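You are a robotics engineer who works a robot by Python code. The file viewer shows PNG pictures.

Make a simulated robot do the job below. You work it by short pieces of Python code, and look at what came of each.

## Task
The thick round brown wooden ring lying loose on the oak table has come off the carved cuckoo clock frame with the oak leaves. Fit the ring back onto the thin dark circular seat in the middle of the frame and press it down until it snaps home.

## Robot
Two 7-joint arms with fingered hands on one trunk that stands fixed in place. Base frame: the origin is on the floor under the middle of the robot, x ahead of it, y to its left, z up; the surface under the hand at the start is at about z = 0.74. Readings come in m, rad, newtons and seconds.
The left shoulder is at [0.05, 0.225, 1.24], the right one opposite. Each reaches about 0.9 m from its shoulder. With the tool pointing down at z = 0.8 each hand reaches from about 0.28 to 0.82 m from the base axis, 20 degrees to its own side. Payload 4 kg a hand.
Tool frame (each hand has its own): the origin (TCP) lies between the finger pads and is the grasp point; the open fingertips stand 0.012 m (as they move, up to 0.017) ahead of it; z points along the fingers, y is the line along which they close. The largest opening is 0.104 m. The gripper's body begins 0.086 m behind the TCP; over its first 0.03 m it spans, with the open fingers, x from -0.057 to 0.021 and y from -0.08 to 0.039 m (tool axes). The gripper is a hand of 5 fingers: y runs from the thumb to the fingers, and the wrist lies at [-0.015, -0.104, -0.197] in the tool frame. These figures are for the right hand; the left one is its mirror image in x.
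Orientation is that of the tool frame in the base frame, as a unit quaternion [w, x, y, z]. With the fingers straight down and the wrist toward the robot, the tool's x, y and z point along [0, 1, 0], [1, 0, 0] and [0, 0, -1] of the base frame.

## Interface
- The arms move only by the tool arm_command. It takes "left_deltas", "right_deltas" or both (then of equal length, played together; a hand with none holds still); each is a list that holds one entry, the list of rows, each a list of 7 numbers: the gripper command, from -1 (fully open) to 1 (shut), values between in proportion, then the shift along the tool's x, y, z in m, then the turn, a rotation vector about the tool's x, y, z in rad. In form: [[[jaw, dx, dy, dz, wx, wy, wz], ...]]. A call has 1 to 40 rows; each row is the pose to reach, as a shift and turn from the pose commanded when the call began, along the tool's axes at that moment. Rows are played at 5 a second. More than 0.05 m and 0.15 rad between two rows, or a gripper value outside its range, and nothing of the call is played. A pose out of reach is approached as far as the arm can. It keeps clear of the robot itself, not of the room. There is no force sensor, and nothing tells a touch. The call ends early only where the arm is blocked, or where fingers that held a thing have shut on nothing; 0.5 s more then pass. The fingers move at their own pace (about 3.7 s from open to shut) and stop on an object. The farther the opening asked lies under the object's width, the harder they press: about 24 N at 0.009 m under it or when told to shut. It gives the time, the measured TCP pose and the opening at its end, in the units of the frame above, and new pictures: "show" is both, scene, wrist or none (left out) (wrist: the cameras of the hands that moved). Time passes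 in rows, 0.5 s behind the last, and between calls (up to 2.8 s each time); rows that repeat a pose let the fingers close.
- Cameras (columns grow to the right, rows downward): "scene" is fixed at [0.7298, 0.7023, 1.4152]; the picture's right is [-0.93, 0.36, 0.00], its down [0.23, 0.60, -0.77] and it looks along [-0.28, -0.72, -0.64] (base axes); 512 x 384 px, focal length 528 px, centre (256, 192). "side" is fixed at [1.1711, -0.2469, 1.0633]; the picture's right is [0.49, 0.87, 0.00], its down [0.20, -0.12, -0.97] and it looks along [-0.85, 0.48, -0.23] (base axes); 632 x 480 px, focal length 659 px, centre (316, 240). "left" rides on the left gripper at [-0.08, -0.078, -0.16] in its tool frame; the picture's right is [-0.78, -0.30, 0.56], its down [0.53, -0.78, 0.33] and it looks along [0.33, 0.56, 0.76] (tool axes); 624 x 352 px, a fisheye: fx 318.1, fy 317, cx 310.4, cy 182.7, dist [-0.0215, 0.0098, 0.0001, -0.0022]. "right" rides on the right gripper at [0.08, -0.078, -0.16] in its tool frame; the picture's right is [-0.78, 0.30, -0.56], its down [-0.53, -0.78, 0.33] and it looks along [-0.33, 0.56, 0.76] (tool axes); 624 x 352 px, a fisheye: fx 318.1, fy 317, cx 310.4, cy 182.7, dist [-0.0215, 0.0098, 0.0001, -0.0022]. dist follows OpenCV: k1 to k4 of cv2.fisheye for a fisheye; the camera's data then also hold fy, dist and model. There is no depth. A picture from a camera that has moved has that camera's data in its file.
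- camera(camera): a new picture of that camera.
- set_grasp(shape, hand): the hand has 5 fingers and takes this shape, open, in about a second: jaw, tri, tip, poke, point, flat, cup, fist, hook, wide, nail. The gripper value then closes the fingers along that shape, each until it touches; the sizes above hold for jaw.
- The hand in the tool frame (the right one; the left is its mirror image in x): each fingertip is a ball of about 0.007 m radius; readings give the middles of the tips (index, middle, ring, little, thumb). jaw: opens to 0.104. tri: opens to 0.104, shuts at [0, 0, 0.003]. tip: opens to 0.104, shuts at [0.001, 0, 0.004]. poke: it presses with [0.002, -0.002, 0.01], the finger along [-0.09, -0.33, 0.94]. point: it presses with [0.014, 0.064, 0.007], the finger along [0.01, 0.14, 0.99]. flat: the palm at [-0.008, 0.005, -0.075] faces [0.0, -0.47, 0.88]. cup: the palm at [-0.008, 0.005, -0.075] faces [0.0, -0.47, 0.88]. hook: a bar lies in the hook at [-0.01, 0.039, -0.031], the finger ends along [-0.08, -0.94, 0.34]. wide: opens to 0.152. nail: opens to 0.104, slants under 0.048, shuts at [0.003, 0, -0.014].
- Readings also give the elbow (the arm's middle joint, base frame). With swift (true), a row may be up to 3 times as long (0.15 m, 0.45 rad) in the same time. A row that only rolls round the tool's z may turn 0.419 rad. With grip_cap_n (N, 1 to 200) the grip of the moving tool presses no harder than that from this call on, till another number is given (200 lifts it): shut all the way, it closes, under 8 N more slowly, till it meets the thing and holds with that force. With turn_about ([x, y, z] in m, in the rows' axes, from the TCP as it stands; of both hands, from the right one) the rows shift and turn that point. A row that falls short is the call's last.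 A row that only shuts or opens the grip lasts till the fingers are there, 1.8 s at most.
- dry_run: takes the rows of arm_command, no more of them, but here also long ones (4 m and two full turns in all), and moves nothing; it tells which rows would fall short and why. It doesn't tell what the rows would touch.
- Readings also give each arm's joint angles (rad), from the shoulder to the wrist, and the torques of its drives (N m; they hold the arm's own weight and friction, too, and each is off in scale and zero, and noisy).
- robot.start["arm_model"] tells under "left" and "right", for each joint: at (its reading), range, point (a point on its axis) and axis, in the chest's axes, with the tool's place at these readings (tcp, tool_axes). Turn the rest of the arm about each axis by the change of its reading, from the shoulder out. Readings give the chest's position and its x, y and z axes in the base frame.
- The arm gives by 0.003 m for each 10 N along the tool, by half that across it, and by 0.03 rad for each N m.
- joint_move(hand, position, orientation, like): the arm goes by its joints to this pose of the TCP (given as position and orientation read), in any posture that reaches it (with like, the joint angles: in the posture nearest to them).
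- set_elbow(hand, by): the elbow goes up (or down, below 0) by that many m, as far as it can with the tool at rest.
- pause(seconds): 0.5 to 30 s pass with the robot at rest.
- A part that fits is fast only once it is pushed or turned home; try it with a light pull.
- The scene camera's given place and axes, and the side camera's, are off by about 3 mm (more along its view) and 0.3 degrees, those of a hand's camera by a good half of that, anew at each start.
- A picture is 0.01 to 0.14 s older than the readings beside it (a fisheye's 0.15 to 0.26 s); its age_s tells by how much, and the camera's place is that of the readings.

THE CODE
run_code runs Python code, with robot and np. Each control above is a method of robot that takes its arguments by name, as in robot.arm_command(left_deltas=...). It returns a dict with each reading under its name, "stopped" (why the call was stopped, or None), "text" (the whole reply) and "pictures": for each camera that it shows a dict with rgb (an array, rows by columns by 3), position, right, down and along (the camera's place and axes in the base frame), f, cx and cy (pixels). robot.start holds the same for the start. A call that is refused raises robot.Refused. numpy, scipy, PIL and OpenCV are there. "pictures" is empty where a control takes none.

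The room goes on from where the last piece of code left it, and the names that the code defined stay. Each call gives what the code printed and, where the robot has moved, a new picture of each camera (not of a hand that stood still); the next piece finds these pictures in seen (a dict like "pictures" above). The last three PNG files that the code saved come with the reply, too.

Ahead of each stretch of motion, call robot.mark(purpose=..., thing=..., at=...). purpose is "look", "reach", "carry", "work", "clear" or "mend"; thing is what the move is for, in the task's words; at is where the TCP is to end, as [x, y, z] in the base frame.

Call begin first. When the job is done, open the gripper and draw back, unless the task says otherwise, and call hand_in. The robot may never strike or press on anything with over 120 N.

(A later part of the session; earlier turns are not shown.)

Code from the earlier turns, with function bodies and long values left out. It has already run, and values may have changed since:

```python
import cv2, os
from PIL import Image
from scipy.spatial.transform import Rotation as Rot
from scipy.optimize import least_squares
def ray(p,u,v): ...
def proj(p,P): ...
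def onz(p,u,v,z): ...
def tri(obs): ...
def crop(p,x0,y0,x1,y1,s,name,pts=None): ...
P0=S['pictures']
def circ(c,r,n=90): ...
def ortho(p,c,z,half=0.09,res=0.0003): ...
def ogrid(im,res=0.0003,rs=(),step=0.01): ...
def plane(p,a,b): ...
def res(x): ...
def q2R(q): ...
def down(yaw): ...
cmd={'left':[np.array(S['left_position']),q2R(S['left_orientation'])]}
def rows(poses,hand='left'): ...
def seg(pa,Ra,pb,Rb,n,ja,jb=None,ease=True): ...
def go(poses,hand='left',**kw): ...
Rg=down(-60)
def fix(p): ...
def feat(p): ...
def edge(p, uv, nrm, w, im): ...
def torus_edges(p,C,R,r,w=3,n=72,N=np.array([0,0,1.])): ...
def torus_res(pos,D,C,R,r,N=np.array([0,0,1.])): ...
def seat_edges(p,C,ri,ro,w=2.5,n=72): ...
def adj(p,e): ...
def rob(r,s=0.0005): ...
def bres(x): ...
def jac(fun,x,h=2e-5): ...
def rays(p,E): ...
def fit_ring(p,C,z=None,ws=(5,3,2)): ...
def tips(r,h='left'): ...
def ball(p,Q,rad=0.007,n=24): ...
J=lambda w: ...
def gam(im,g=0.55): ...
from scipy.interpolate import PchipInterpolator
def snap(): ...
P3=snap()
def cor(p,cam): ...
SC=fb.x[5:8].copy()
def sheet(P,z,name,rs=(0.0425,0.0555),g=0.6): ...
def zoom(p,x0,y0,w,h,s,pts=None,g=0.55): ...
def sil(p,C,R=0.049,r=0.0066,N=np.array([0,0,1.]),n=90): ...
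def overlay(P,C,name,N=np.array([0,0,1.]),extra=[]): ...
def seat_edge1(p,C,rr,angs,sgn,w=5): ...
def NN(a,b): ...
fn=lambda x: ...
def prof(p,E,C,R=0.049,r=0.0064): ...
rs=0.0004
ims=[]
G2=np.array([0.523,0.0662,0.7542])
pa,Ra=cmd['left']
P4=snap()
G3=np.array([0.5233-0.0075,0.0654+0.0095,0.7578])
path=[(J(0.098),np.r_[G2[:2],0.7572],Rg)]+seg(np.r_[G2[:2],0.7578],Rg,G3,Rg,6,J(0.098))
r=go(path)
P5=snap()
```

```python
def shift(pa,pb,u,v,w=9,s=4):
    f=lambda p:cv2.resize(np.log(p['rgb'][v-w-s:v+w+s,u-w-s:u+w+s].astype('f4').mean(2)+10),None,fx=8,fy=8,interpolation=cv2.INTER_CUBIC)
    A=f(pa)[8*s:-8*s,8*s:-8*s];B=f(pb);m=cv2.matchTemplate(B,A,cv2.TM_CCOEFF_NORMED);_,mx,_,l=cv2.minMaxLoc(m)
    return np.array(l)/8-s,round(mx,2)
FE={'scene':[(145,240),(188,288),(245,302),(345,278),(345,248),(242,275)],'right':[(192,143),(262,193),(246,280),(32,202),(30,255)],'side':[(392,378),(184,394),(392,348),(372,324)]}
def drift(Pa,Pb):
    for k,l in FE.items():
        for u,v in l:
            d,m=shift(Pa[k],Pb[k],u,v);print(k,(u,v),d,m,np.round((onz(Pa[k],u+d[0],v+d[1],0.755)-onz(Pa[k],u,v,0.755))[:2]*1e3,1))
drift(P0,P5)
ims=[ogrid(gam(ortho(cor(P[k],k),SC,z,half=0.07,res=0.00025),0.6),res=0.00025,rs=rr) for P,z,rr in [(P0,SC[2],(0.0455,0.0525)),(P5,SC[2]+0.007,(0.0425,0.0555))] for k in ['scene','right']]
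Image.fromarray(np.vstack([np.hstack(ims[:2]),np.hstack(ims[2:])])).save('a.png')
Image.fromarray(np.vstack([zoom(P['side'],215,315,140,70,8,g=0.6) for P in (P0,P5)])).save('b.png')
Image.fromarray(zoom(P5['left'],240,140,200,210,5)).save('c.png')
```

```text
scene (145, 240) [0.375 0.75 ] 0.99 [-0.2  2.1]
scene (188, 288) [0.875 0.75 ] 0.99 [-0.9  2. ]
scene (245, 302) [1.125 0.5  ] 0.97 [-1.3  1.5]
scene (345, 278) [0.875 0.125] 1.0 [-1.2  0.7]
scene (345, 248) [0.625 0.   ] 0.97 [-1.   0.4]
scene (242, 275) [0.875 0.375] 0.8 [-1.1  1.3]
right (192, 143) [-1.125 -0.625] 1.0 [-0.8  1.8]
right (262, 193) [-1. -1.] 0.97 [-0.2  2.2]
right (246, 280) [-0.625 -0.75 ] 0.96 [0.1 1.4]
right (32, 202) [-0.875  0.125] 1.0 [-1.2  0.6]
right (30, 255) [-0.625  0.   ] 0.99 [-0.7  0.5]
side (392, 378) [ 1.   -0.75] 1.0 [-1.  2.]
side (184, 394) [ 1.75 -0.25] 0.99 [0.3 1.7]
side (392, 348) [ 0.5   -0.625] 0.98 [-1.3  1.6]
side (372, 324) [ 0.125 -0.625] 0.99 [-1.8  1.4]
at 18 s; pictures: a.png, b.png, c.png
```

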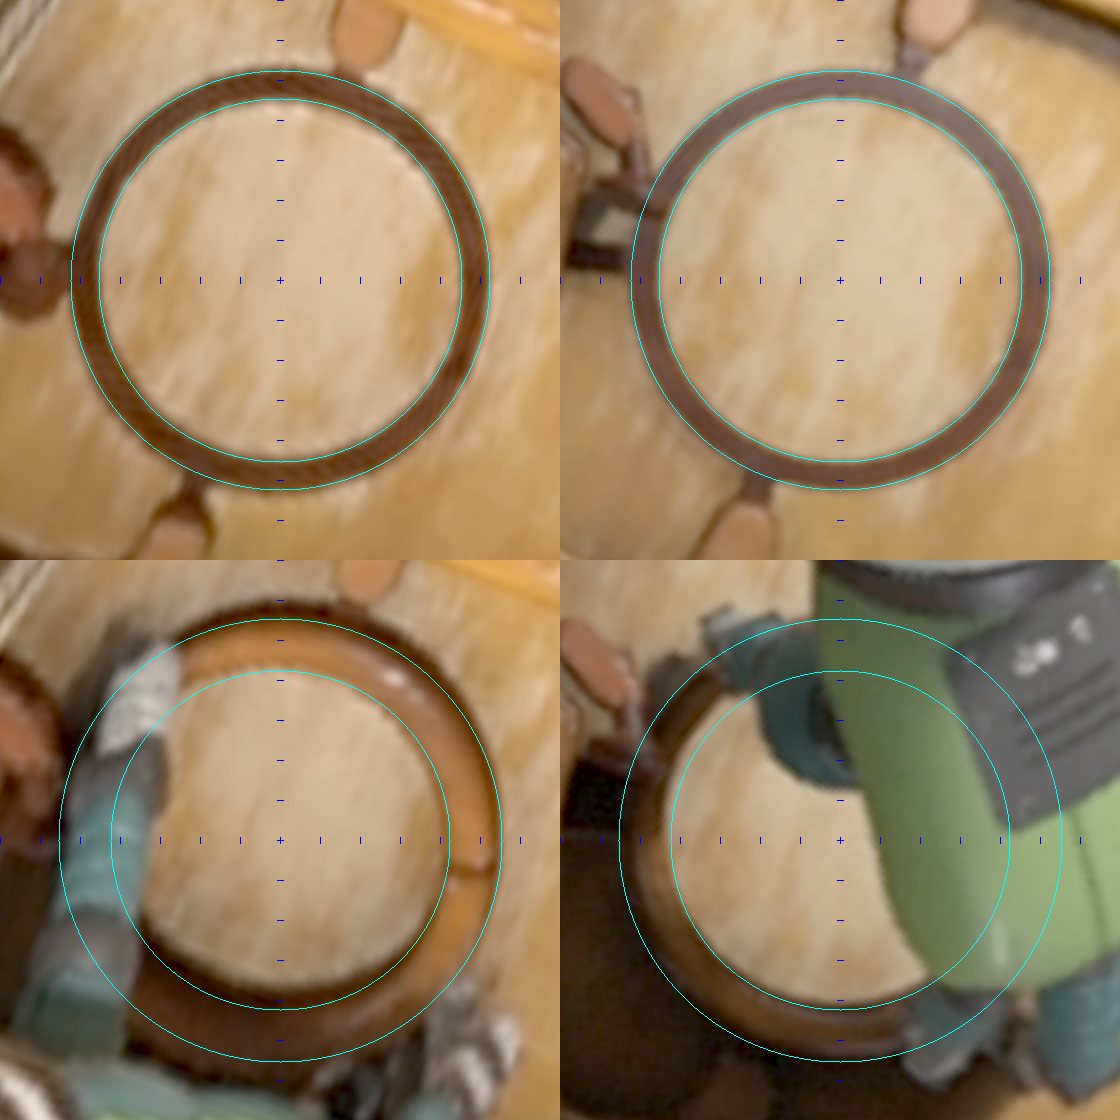

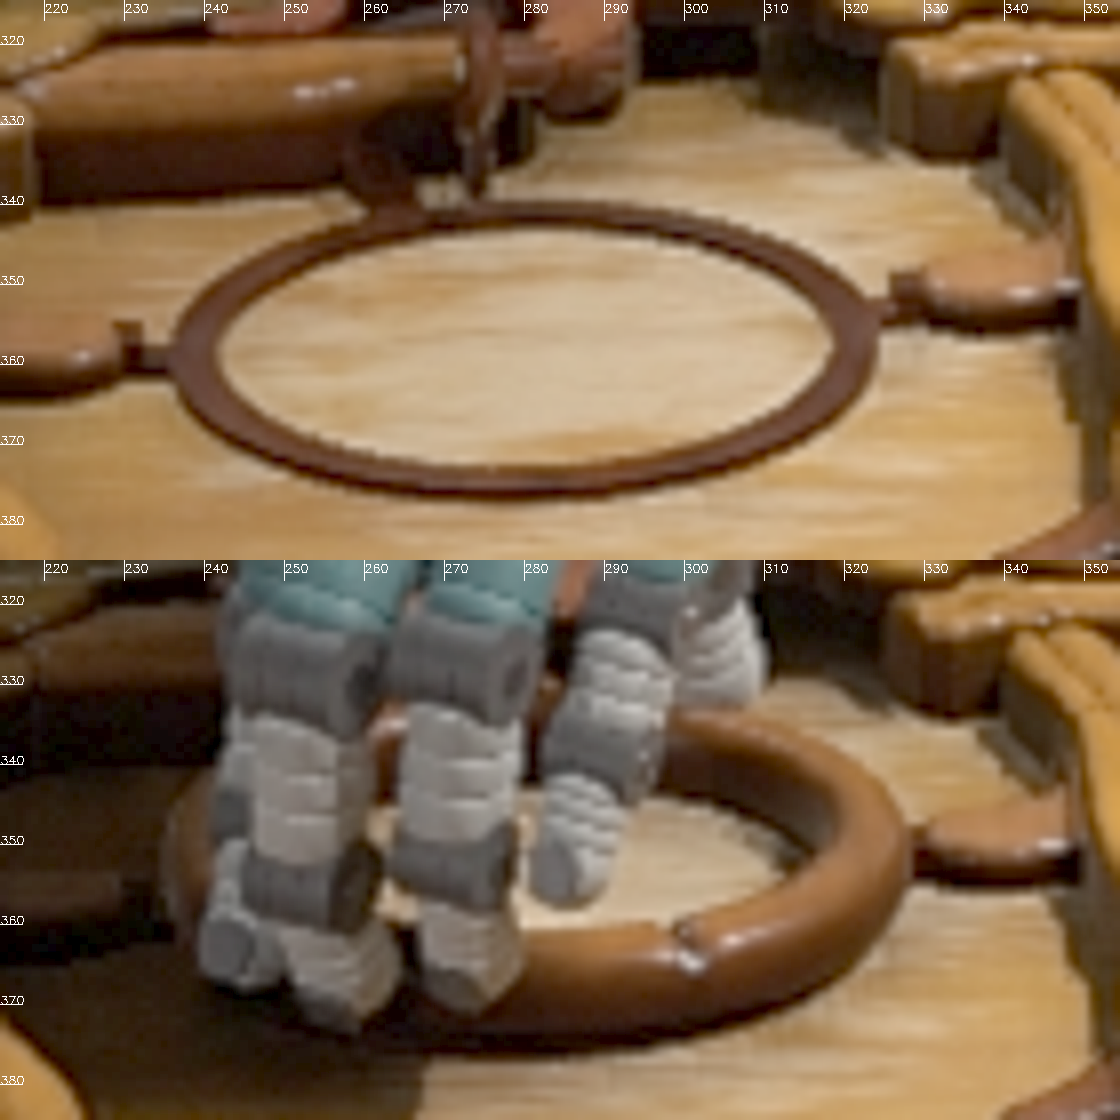

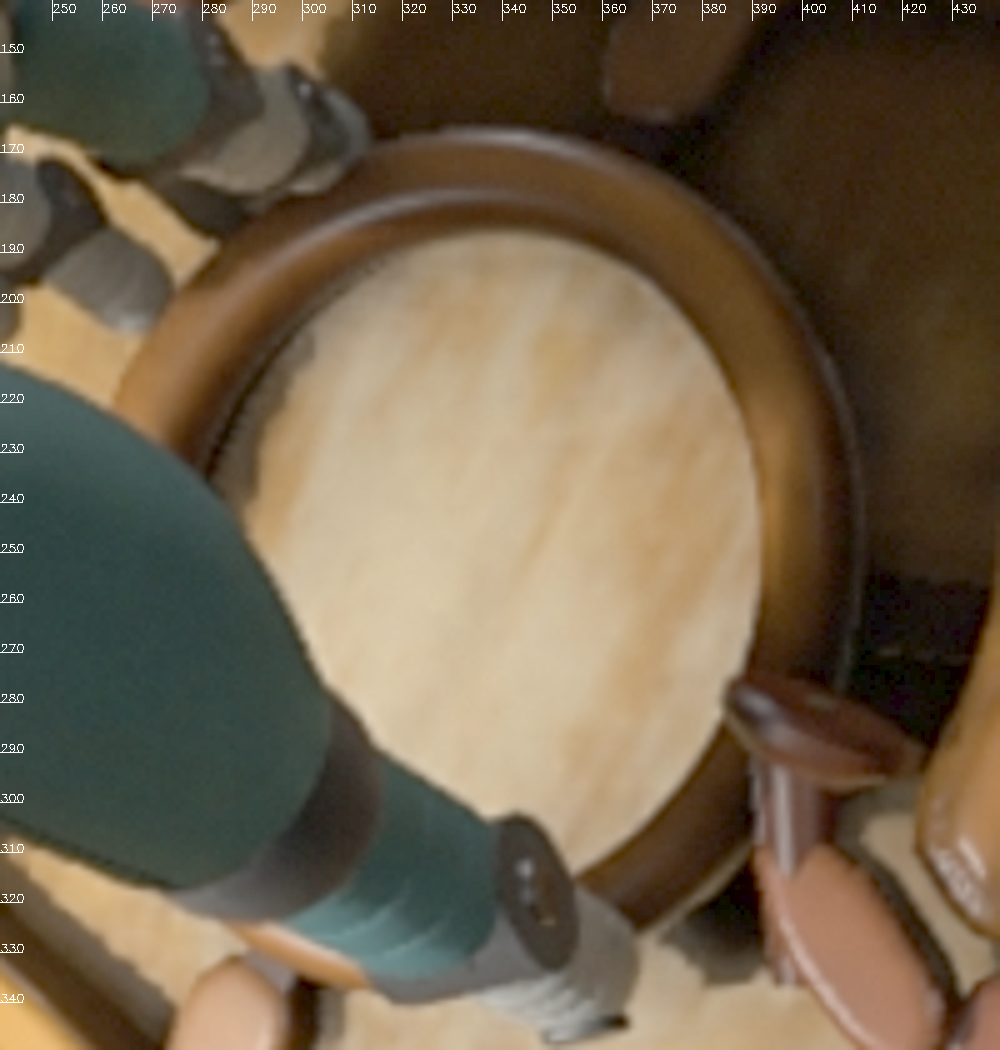

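```python
G4=np.array([0.5158,0.0751,0.7485])
robot.mark(purpose='work',thing='thick round brown wooden ring',at=[0.5158,0.0751,0.757])
path=[(J(0.091),np.r_[G4[:2],z],Rg) for z in (0.756,0.7535,0.751,0.7495,G4[2])]
r=go(path);print(tips(r));r6=r
P6=snap();drift(P5,P6)
Image.fromarray(np.vstack([zoom(P['side'],215,315,140,70,8,g=0.6) for P in (P5,P6)])).save('b.png')
Image.fromarray(zoom(P6['left'],240,140,200,210,5)).save('c.png')
print('ring',shift(P5['side'],P6['side'],301,366,w=7),shift(P5['side'],P6['side'],320,348,w=6),shift(P5['scene'],P6['scene'],214,245,w=6),shift(P5['scene'],P6['scene'],232,258,w=6))
```

```text
stopped None cmd [0.5158 0.0751 0.7485]
left_position [0.5169, 0.0744, 0.7573]
left_orientation [-0.004, 0.966, 0.258, -0.002]
left_width 0.0998
left_shape wide
left_fingertips [[-0.0073, 0.0551, 0.0038], [0.0098, 0.0569, 0.0039], [0.0284, 0.0505, -0.0001], [0.0427, 0.0501, -0.0151], [-0.0014, -0.06, 0.001]]
left_joint angles [0.408, 0.372, -0.637, 1.531, 0.845, -1.098, -0.538]
left_joint torques [9.44, 4.37, 2.87, 0.8, -0.9, 0.02, -0.4]
left_elbow [0.1964, 0.3413, 0.9422]
left joints allow a turn about the tool's z of [2.618, -1.571]
[[0.5380208  0.02302468 0.75303049]
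 [0.55374041 0.02999119 0.75288394]
 [0.56669631 0.04478595 0.75690637]
 [0.57898149 0.0521622  0.77188353]
 [0.48576633 0.12571698 0.7568283 ]]
scene (145, 240) [0. 0.] 1.0 [0. 0.]
scene (188, 288) [0.125 0.125] 1.0 [-0.1  0.3]
scene (245, 302) [0.125 0.125] 0.99 [-0.1  0.3]
scene (345, 278) [0.125 0.   ] 1.0 [-0.2  0.1]
scene (345, 248) [0.125 0.125] 0.98 [-0.1  0.3]
scene (242, 275) [0.125 0.125] 0.97 [-0.1  0.3]
right (192, 143) [-0.25 -0.25] 1.0 [-0.1  0.5]
right (262, 193) [-0.25 -0.25] 0.98 [-0.   0.6]
right (246, 280) [-0.25  -0.375] 0.98 [0.1 0.6]
right (32, 202) [ 0.   -0.25] 1.0 [0.2 0.3]
right (30, 255) [-0.125 -0.25 ] 0.99 [0.  0.3]
side (392, 378) [0.125 0.   ] 1.0 [0.1 0.1]
side (184, 394) [ 0.125 -0.125] 1.0 [-0.2  0.2]
side (392, 348) [0.125 0.   ] 1.0 [0.1 0.1]
side (372, 324) [ 0.125 -0.125] 1.0 [-0.3  0.4]
ring (array([-1.25,  1.5 ]), 0.97) (array([-0.375,  0.625]), 0.98) (array([0.25 , 0.375]), 0.98) (array([0., 0.]), 1.0)
at 19 s; pictures: scene, left, side, b.png, c.png
```

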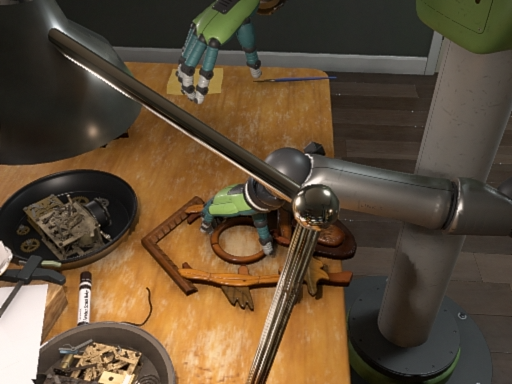

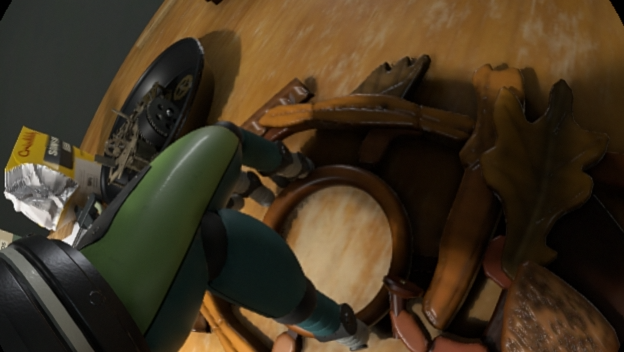

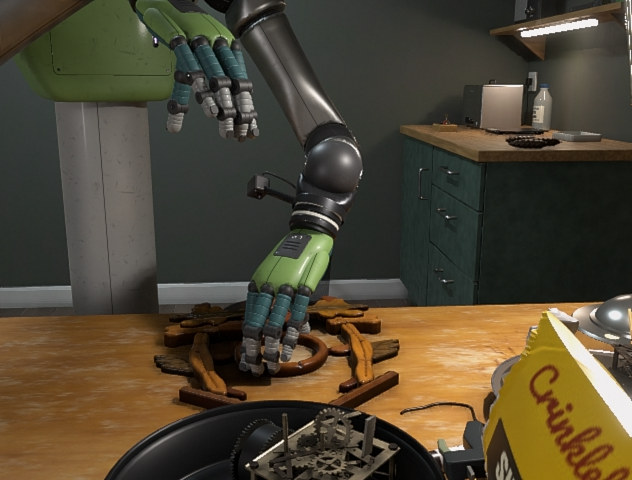

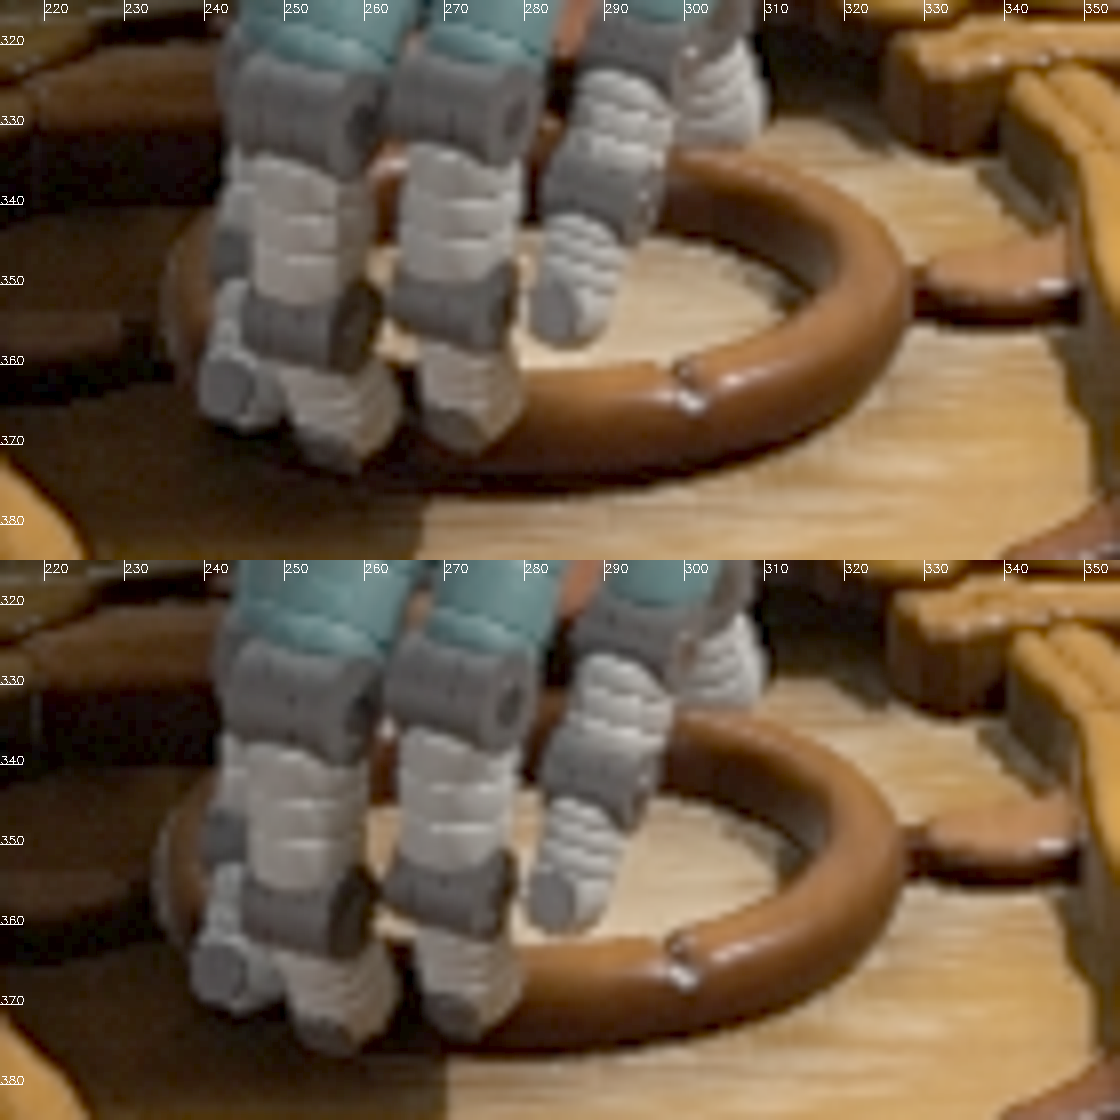

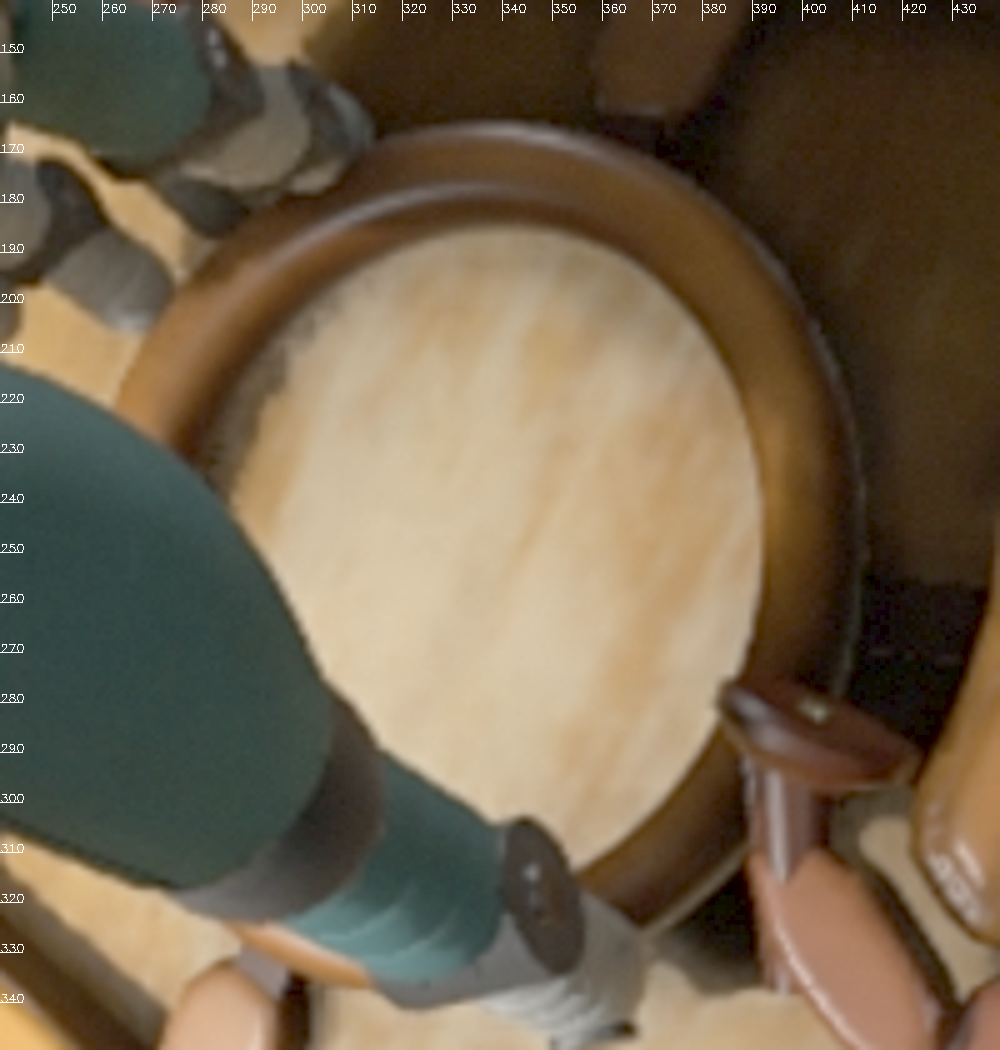

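```python
robot.mark(purpose='work',thing='thick round brown wooden ring',at=[0.5158,0.0751,0.756])
path=[(J(0.091),np.r_[G4[:2],z],Rg) for z in (0.746,0.7435)]
r=go(path);print(tips(r));r7=r
P7=snap();drift(P6,P7)
Image.fromarray(np.vstack([zoom(P['side'],215,315,140,70,8,g=0.6) for P in (P6,P7)])).save('b.png')
Image.fromarray(zoom(P7['left'],240,140,200,210,5)).save('c.png')
def ringshift(A,B): print('ring',shift(A['side'],B['side'],301,366,w=7),shift(A['side'],B['side'],320,348,w=6),shift(A['scene'],B['scene'],214,245,w=6),shift(A['scene'],B['scene'],232,258,w=6))
ringshift(P6,P7)
```

```text
stopped None cmd [0.5158 0.0751 0.7435]
left_position [0.5174, 0.074, 0.7524]
left_orientation [0.003, 0.965, 0.26, 0.0]
left_width 0.1009
left_shape wide
left_fingertips [[-0.0071, 0.0562, 0.0035], [0.0112, 0.0565, 0.0031], [0.0283, 0.0506, 0.0], [0.0427, 0.0501, -0.0151], [-0.0015, -0.0637, 0.0002]]
left_joint angles [0.4, 0.372, -0.634, 1.522, 0.85, -1.073, -0.552]
left_joint torques [7.73, 3.99, 1.77, 1.85, -0.61, -0.3, -0.33]
left_elbow [0.1926, 0.3432, 0.9417]
left joints allow a turn about the tool's z of [2.618, -1.396]
[[0.53950059 0.02182089 0.74923693]
 [0.55547363 0.03075749 0.74961008]
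 [0.56729009 0.04446754 0.75264912]
 [0.57946616 0.05222173 0.76772346]
 [0.48410137 0.12832182 0.75183309]]
scene (145, 240) [0. 0.] 1.0 [0. 0.]
scene (188, 288) [0. 0.] 1.0 [0. 0.]
scene (245, 302) [0. 0.] 0.99 [0. 0.]
scene (345, 278) [0. 0.] 1.0 [0. 0.]
scene (345, 248) [0. 0.] 0.99 [0. 0.]
scene (242, 275) [0. 0.] 0.99 [0. 0.]
right (192, 143) [0.25  0.125] 1.0 [ 0.2 -0.4]
right (262, 193) [0.125 0.125] 0.99 [ 0.  -0.3]
right (246, 280) [0.125 0.   ] 0.99 [ 0.1 -0.1]
right (32, 202) [0.25 0.  ] 1.0 [ 0.3 -0.2]
right (30, 255) [0.125 0.   ] 0.99 [ 0.1 -0.1]
side (392, 378) [0.125 0.   ] 1.0 [0.1 0.1]
side (184, 394) [0. 0.] 1.0 [0. 0.]
side (392, 348) [0. 0.] 1.0 [0. 0.]
side (372, 324) [0. 0.] 1.0 [0. 0.]
ring (array([0.   , 0.125]), 1.0) (array([0.125, 0.   ]), 1.0) (array([0., 0.]), 1.0) (array([0., 0.]), 1.0)
at 20 s; pictures: scene, left, side, b.png, c.png
```

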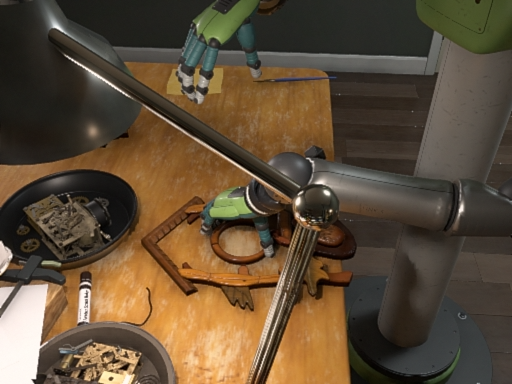

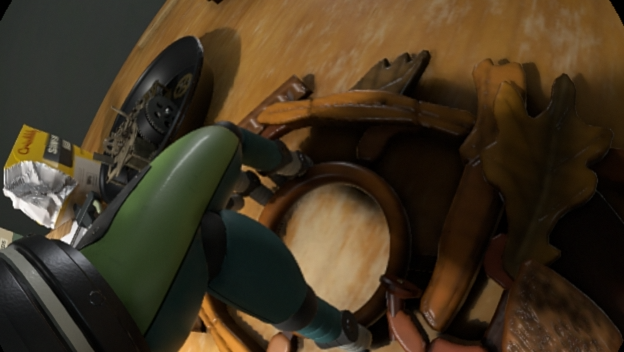

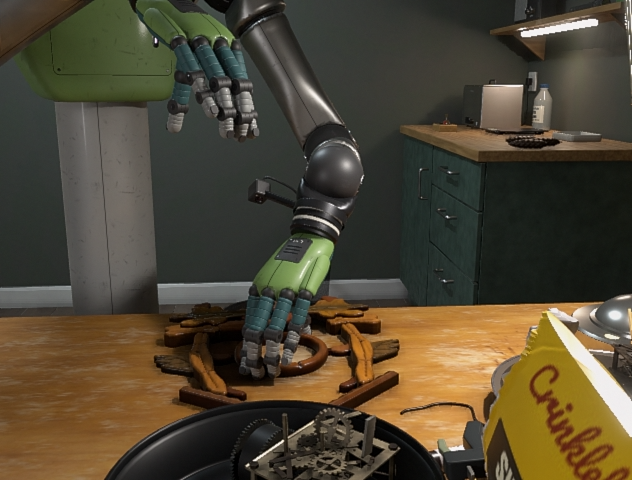

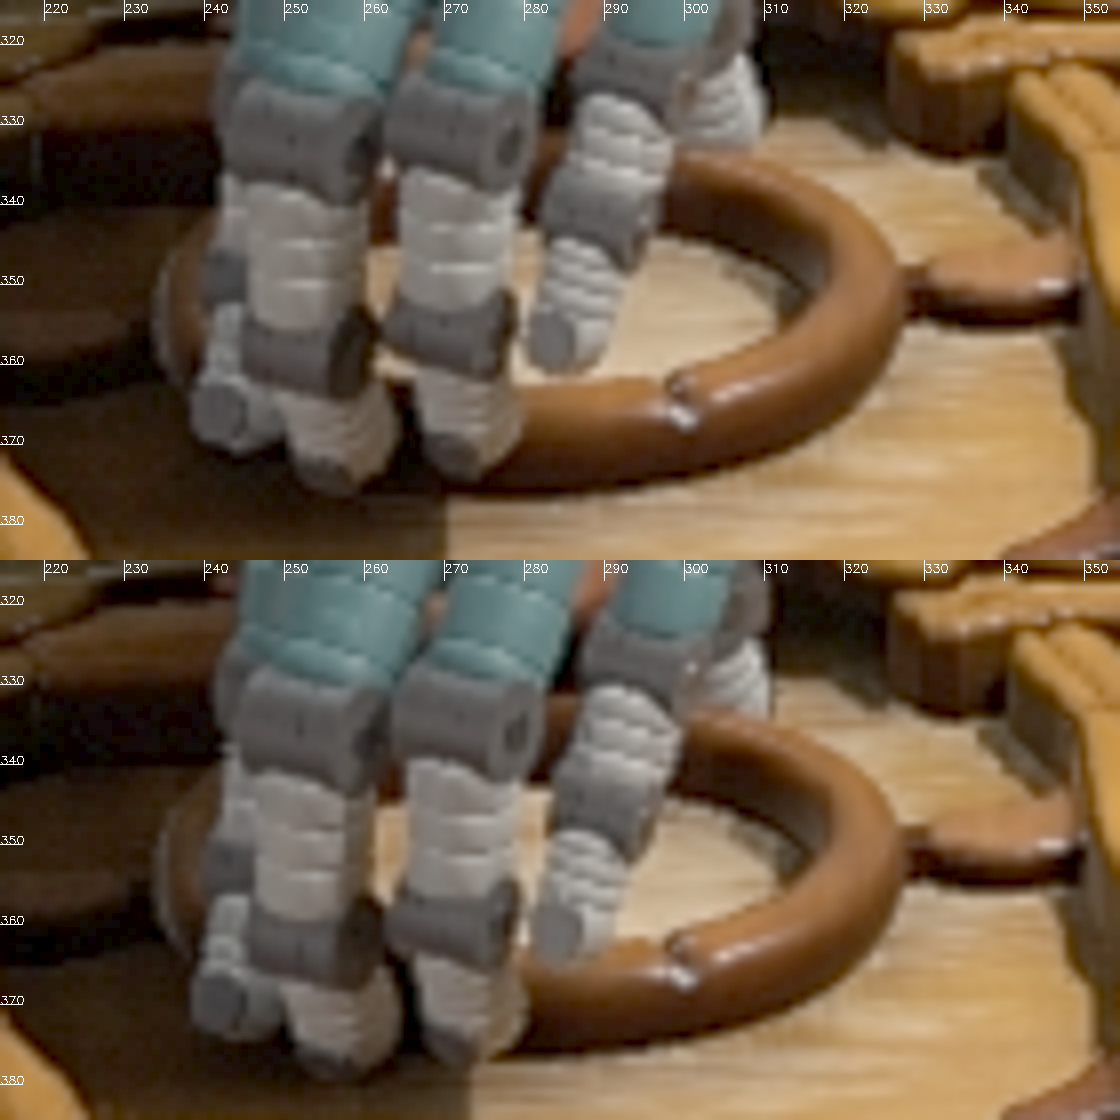

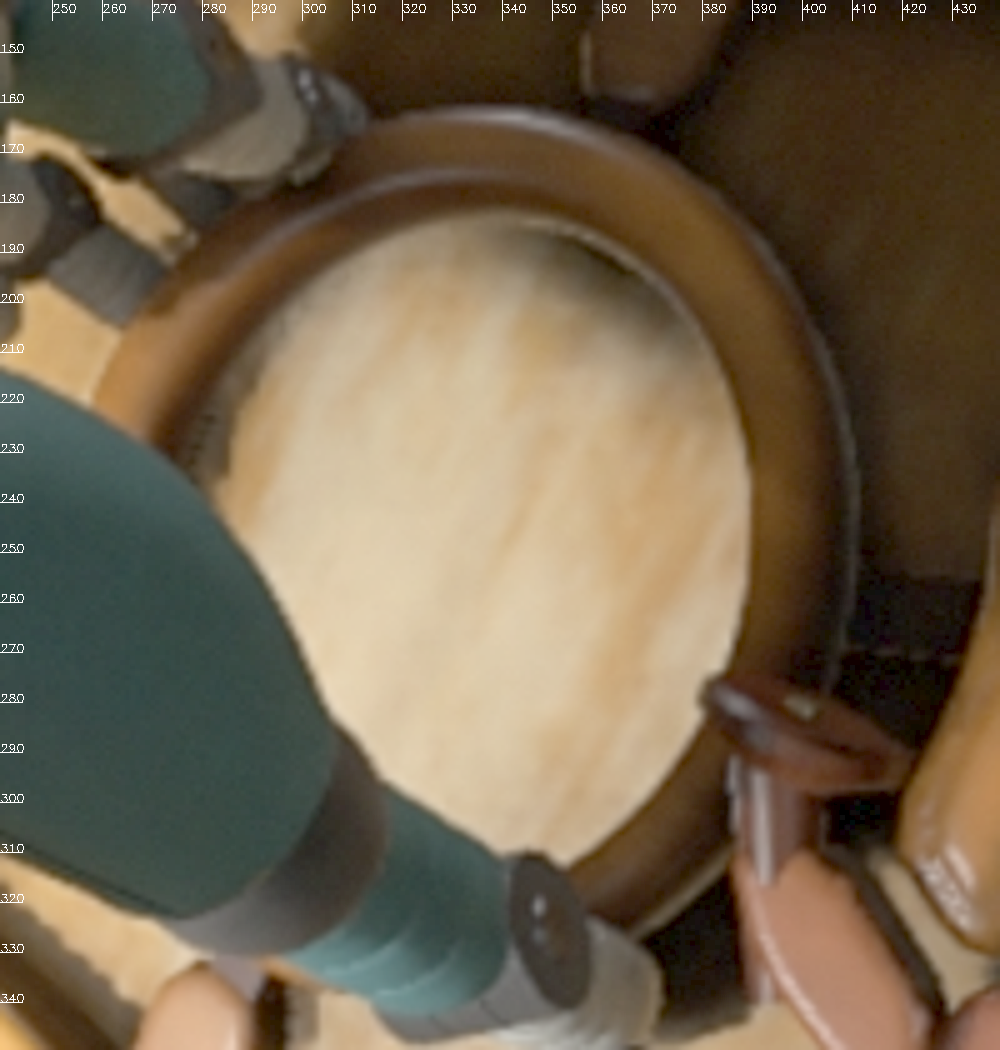

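```python
robot.mark(purpose='work',thing='thick round brown wooden ring',at=[0.5165,0.0747,0.7575])
path=[(J(0.094),np.array([x,y,z]),Rg) for x,y,z in ((0.516,0.075,0.748),(0.5165,0.0747,0.752),(0.5165,0.0747,0.755),(0.5165,0.0747,0.7575))]
r=go(path);print(tips(r));r8=r
P8=snap()
for k,l in FE.items():
    for u,v in l: print(k,(u,v),shift(P7[k],P8[k],u,v,s=8))
ringshift(P7,P8)
Image.fromarray(np.vstack([zoom(P['side'],150,285,260,130,4,g=0.6) for P in (P7,P8)])).save('a.png')
Image.fromarray(np.vstack([zoom(P['side'],215,315,140,70,8,g=0.6) for P in (P7,P8)])).save('b.png')
Image.fromarray(zoom(P8['left'],240,140,200,210,5)).save('c.png')
```

```text
stopped None cmd [0.5165 0.0747 0.7575]
left_position [0.5151, 0.0756, 0.757]
left_orientation [-0.001, 0.966, 0.259, -0.002]
left_width 0.101
left_shape wide
left_fingertips [[-0.0069, 0.0582, 0.0031], [0.0109, 0.0603, 0.0027], [0.0276, 0.053, 0.0012], [0.0427, 0.0501, -0.0151], [0.0005, -0.0582, 0.0016]]
left_joint angles [0.403, 0.377, -0.634, 1.539, 0.848, -1.093, -0.538]
left_joint torques [19.3, 1.72, 6.15, 8.78, 0.67, 0.95, -0.13]
left_elbow [0.1945, 0.3413, 0.9428]
left joints allow a turn about the tool's z of [2.443, -1.571]
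[[0.53822727 0.02175736 0.75375042]
 [0.55469193 0.0288435  0.75408464]
 [0.56550648 0.04351752 0.75555042]
 [0.57720165 0.05356803 0.77180835]
 [0.48641062 0.12624511 0.75557104]]
scene (145, 240) (array([-1.125, -3.25 ]), 0.95)
scene (188, 288) (array([-1.75, -2.5 ]), 0.98)
scene (245, 302) (array([-2.125, -1.375]), 0.94)
scene (345, 278) (array([-1.5 ,  0.25]), 0.99)
scene (345, 248) (array([-1.   ,  0.375]), 0.97)
scene (242, 275) (array([-1.5  , -1.625]), 0.88)
right (192, 143) (array([ 2. , -0.5]), 0.99)
right (262, 193) (array([2.875, 0.125]), 0.95)
right (246, 280) (array([1.25 , 1.625]), 0.93)
right (32, 202) (array([ 0.875, -1.   ]), 1.0)
right (30, 255) (array([ 0.375, -0.75 ]), 0.98)
side (392, 378) (array([-1.  , -2.25]), 0.99)
side (184, 394) (array([-2.125, -3.375]), 0.96)
side (392, 348) (array([ 0.   , -1.125]), 0.98)
side (372, 324) (array([ 0.375, -0.5  ]), 0.99)
ring (array([-1.125, -2.25 ]), 0.99) (array([-0.875, -1.5  ]), 0.96) (array([-1., -2.]), 0.9) (array([-2.125, -2.   ]), 0.99)
at 21 s; pictures: scene, left, side, a.png, b.png, c.png
```

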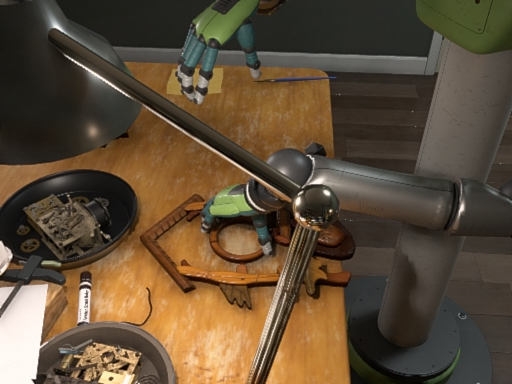

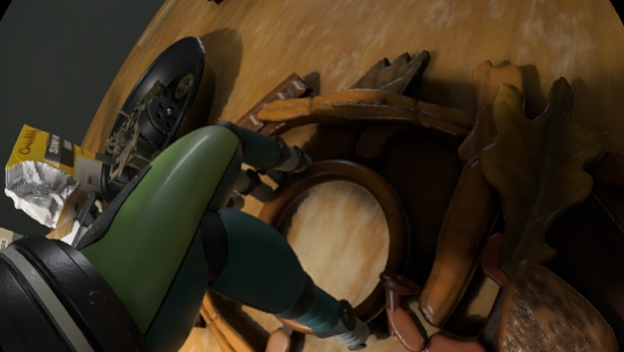

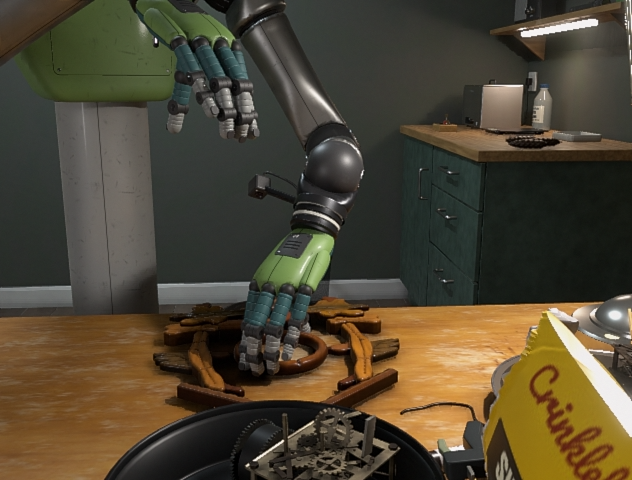

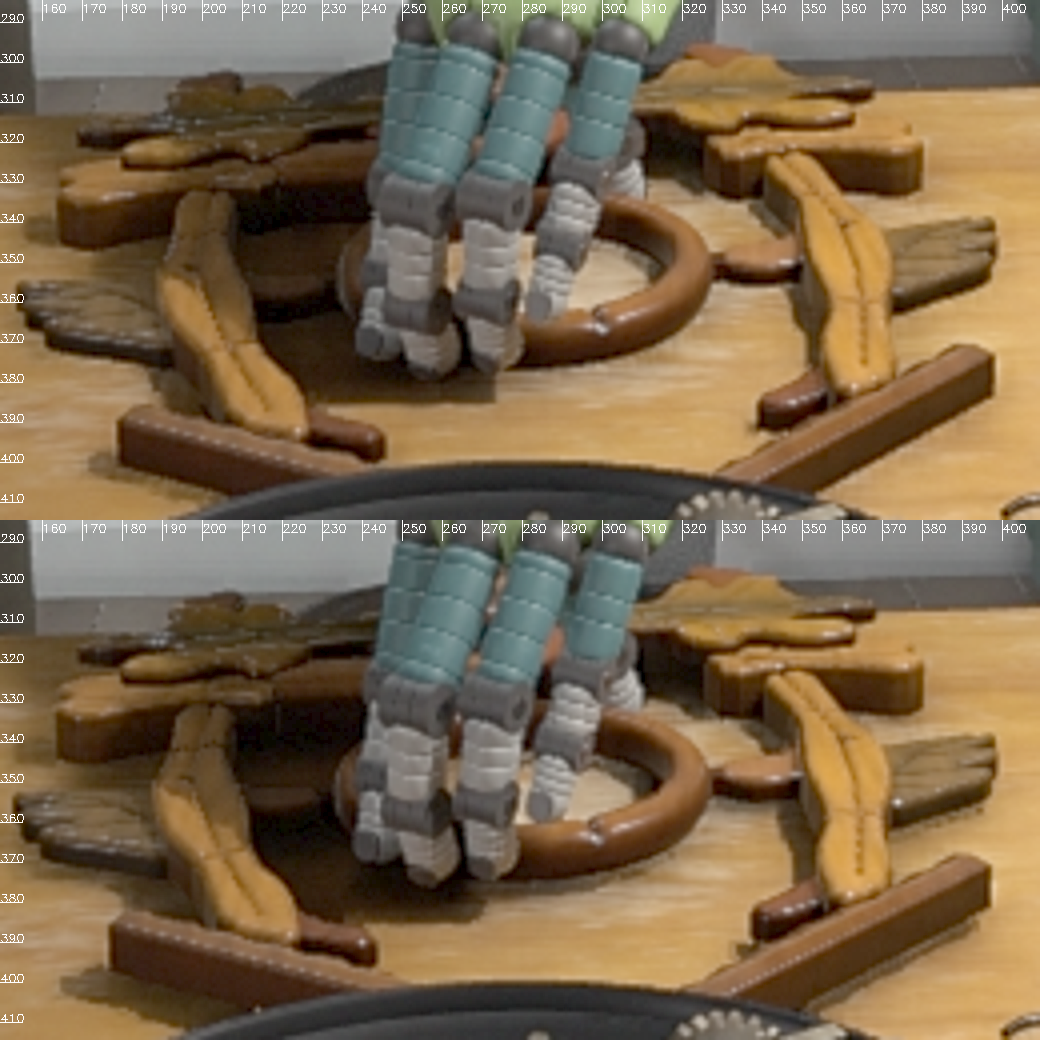

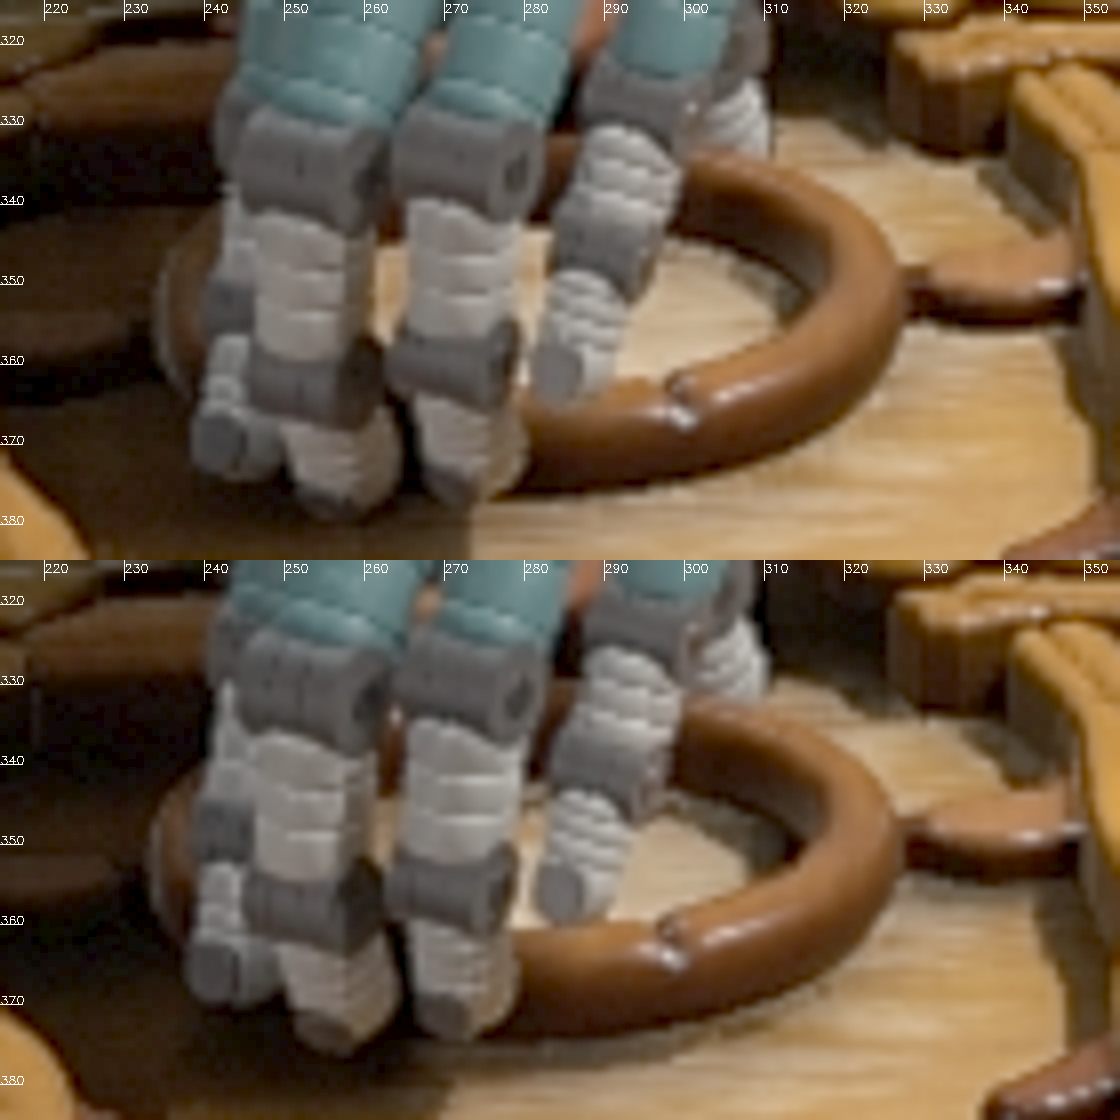

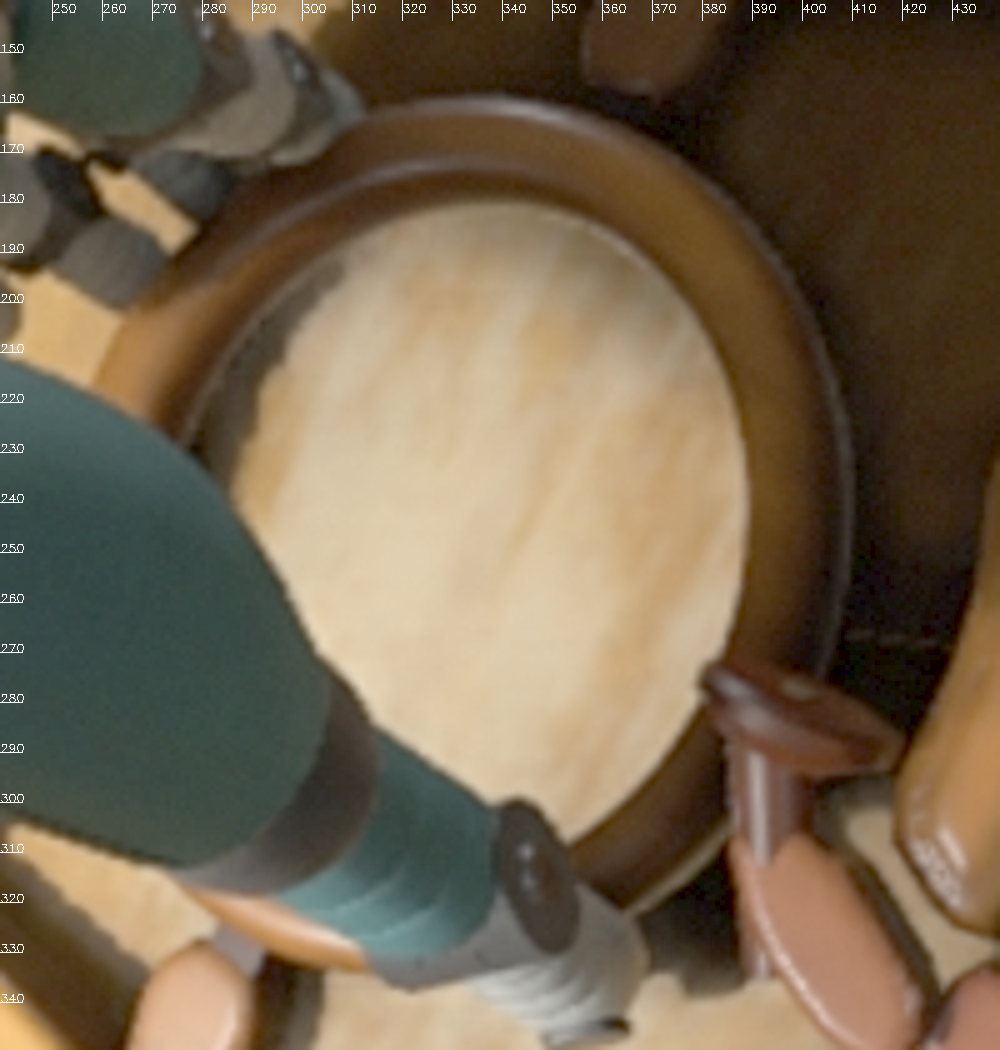

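```python
FE2={'scene':FE['scene']+[(195,202),(165,265),(215,278)],'right':FE['right']+[(230,165),(110,310)],'side':FE['side']+[(160,362),(345,388),(172,336),(345,351),(362,362)]}
def rigid(A,B):
    ob=[]
    for k,l in FE2.items():
        for u,v in l:
            d,m=shift(A[k],B[k],u,v,s=8)
            if m>0.9: ob.append((k,onz(A[k],u,v,0.755),np.array([u,v])+d))
    mv=lambda x,X:Rot.from_rotvec(x[3:]).apply(X-SC)+SC+x[:3]
    fn=lambda x:np.concatenate([proj(A[k],mv(x,X))[0]-uv for k,X,uv in ob])
    f=least_squares(fn,np.zeros(6),jac=lambda x:jac(fn,x),loss='soft_l1',f_scale=0.2)
    print('frame move mm',np.round(f.x[:3]*1e3,2),'deg',np.round(np.degrees(f.x[3:]),2),'rms',np.round(np.std(f.fun),2),len(ob))
    for k,u,v,w in [('side',300,367,6),('side',320,348,6),('side',313,362,6),('scene',214,245,5),('scene',232,258,6),('scene',221,253,6),('right',140,256,6)]:
        X=onz(A[k],u,v,0.754);print(k,(u,v),'predicted',np.round(proj(A[k],mv(f.x,X))[0]-[u,v],2),'seen',shift(A[k],B[k],u,v,w=w,s=6))
rigid(P7,P8)
```

```text
frame move mm [ 1.1  -1.43  2.7 ] deg [-0.29 -0.77 -0.58] rms 0.27 23
side (300, 367) predicted [-1.14 -2.18] seen (array([-1.125, -2.25 ]), 0.99)
side (320, 348) predicted [-0.54 -1.45] seen (array([-0.875, -1.5  ]), 0.96)
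side (313, 362) predicted [-0.95 -1.97] seen (array([-3.5 , -1.25]), 0.98)
scene (214, 245) predicted [-0.94 -1.93] seen (array([-1.25, -2.  ]), 0.97)
scene (232, 258) predicted [-1.13 -1.63] seen (array([-2.125, -2.   ]), 0.99)
scene (221, 253) predicted [-1.06 -1.82] seen (array([-0.25 , -1.125]), 0.99)
right (140, 256) predicted [ 1.08 -0.14] seen (array([1. , 0.5]), 0.99)
at 21 s; pictures: none, as the robot has not moved
```

```python
E_=np.array([0.48,0.26,0.89])
robot.mark(purpose='clear',thing='thick round brown wooden ring',at=list(E_))
b=np.array([0.5158,0.0752,0.7535])
path=[(J(0.094),b+[0.0003,-0.0002,0.0018],Rg),(J(0.094),b,Rg),(J(0.122),b,Rg)]
zf=PchipInterpolator([0,2,6,11,18],[0.7535,0.761,0.805,0.86,0.89])
for i in range(1,19):
    t=np.clip((i-5)/13,0,1);s=t*t*(3-2*t)
    path.append((J(0.122),np.r_[b[:2]+(E_[:2]-b[:2])*s,zf(i)],Rg))
d=robot.dry_run(left_deltas=rows(path));print(d['text'])
assert 'every row is in reach' in d['text']
r=go(path)
P9=snap();rigid(P7,P9);drift(P0,P9)
Image.fromarray(np.vstack([zoom(P['side'],215,315,140,70,8,g=0.6) for P in (P0,P9)])).save('b.png')
sheet(P9,0.751,'a.png',g=0.8)
```

```text
every row is in reach
left fingertips at the last pose, as now bent (base frame): [[0.503, 0.207, 0.888], [0.519, 0.214, 0.888], [0.531, 0.229, 0.89], [0.542, 0.239, 0.906], [0.451, 0.311, 0.889]]
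stopped None cmd [0.48 0.26 0.89]
left_position [0.4791, 0.2605, 0.8911]
left_orientation [0.0, 0.966, 0.259, -0.002]
left_width 0.1204
left_shape wide
left_fingertips [[-0.0062, 0.067, -0.0029], [0.0116, 0.068, -0.0015], [0.0282, 0.0689, -0.0053], [0.0433, 0.0639, -0.0245], [0.0003, -0.0689, -0.0031]]
left_joint angles [0.3, 0.815, -0.288, 1.854, 1.271, -1.312, -0.627]
left_joint torques [15.49, 7.9, 8.04, 5.2, 0.67, 0.63, -0.15]
left_elbow [0.1383, 0.4755, 1.0105]
left joints allow a turn about the tool's z of [2.793, -2.443]
frame move mm [ 0.63 -1.24 -0.04] deg [-0.   -0.01 -0.87] rms 0.14 22
side (300, 367) predicted [-1.37  0.6 ] seen (array([-1.5  ,  0.625]), 0.99)
side (320, 348) predicted [-0.55  0.64] seen (array([-0.75,  0.5 ]), 0.99)
side (313, 362) predicted [-1.15  0.66] seen (array([-0.5  ,  0.375]), 1.0)
scene (214, 245) predicted [-0.67 -0.66] seen (array([-0.875, -0.75 ]), 0.92)
scene (232, 258) predicted [-1.   -0.47] seen (array([0.875, 0.   ]), 0.98)
scene (221, 253) predicted [-0.87 -0.59] seen (array([-0.125, -0.125]), 0.99)
right (140, 256) predicted [0.56 0.01] seen (array([0.  , 0.25]), 0.81)
scene (145, 240) [ 0.125 -0.625] 0.99 [-0.5 -1.5]
scene (188, 288) [-0.75 -0.25] 0.99 [ 1.  -0.9]
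scene (245, 302) [-1.     0.125] 0.98 [ 1.5 -0.3]
scene (345, 278) [-0.625  1.   ] 0.88 [2.  1.5]
scene (345, 248) [-4.     2.125] 0.22 [8.9 2. ]
scene (242, 275) [-0.5  0. ] 0.91 [ 0.8 -0.3]
right (192, 143) [0.75  0.125] 1.0 [ 0.9 -0.8]
right (262, 193) [0.375 0.75 ] 0.97 [-0.4 -1.3]
right (246, 280) [-0.375  0.5  ] 0.99 [-0.9 -0.1]
right (32, 202) [ 0.375 -1.75 ] 1.0 [1.7 1.6]
right (30, 255) [ 0.125 -1.875] 0.96 [1.6 1.7]
side (392, 378) [-0.375  0.5  ] 1.0 [ 0.8 -1.1]
side (184, 394) [-0.5   -0.375] 0.99 [-1.1 -0.2]
side (392, 348) [0.625 0.375] 0.98 [ 1.3 -0. ]
side (372, 324) [1.    0.375] 1.0 [1.8 0.4]
at 27 s; pictures: scene, left, side, b.png, a.png
```

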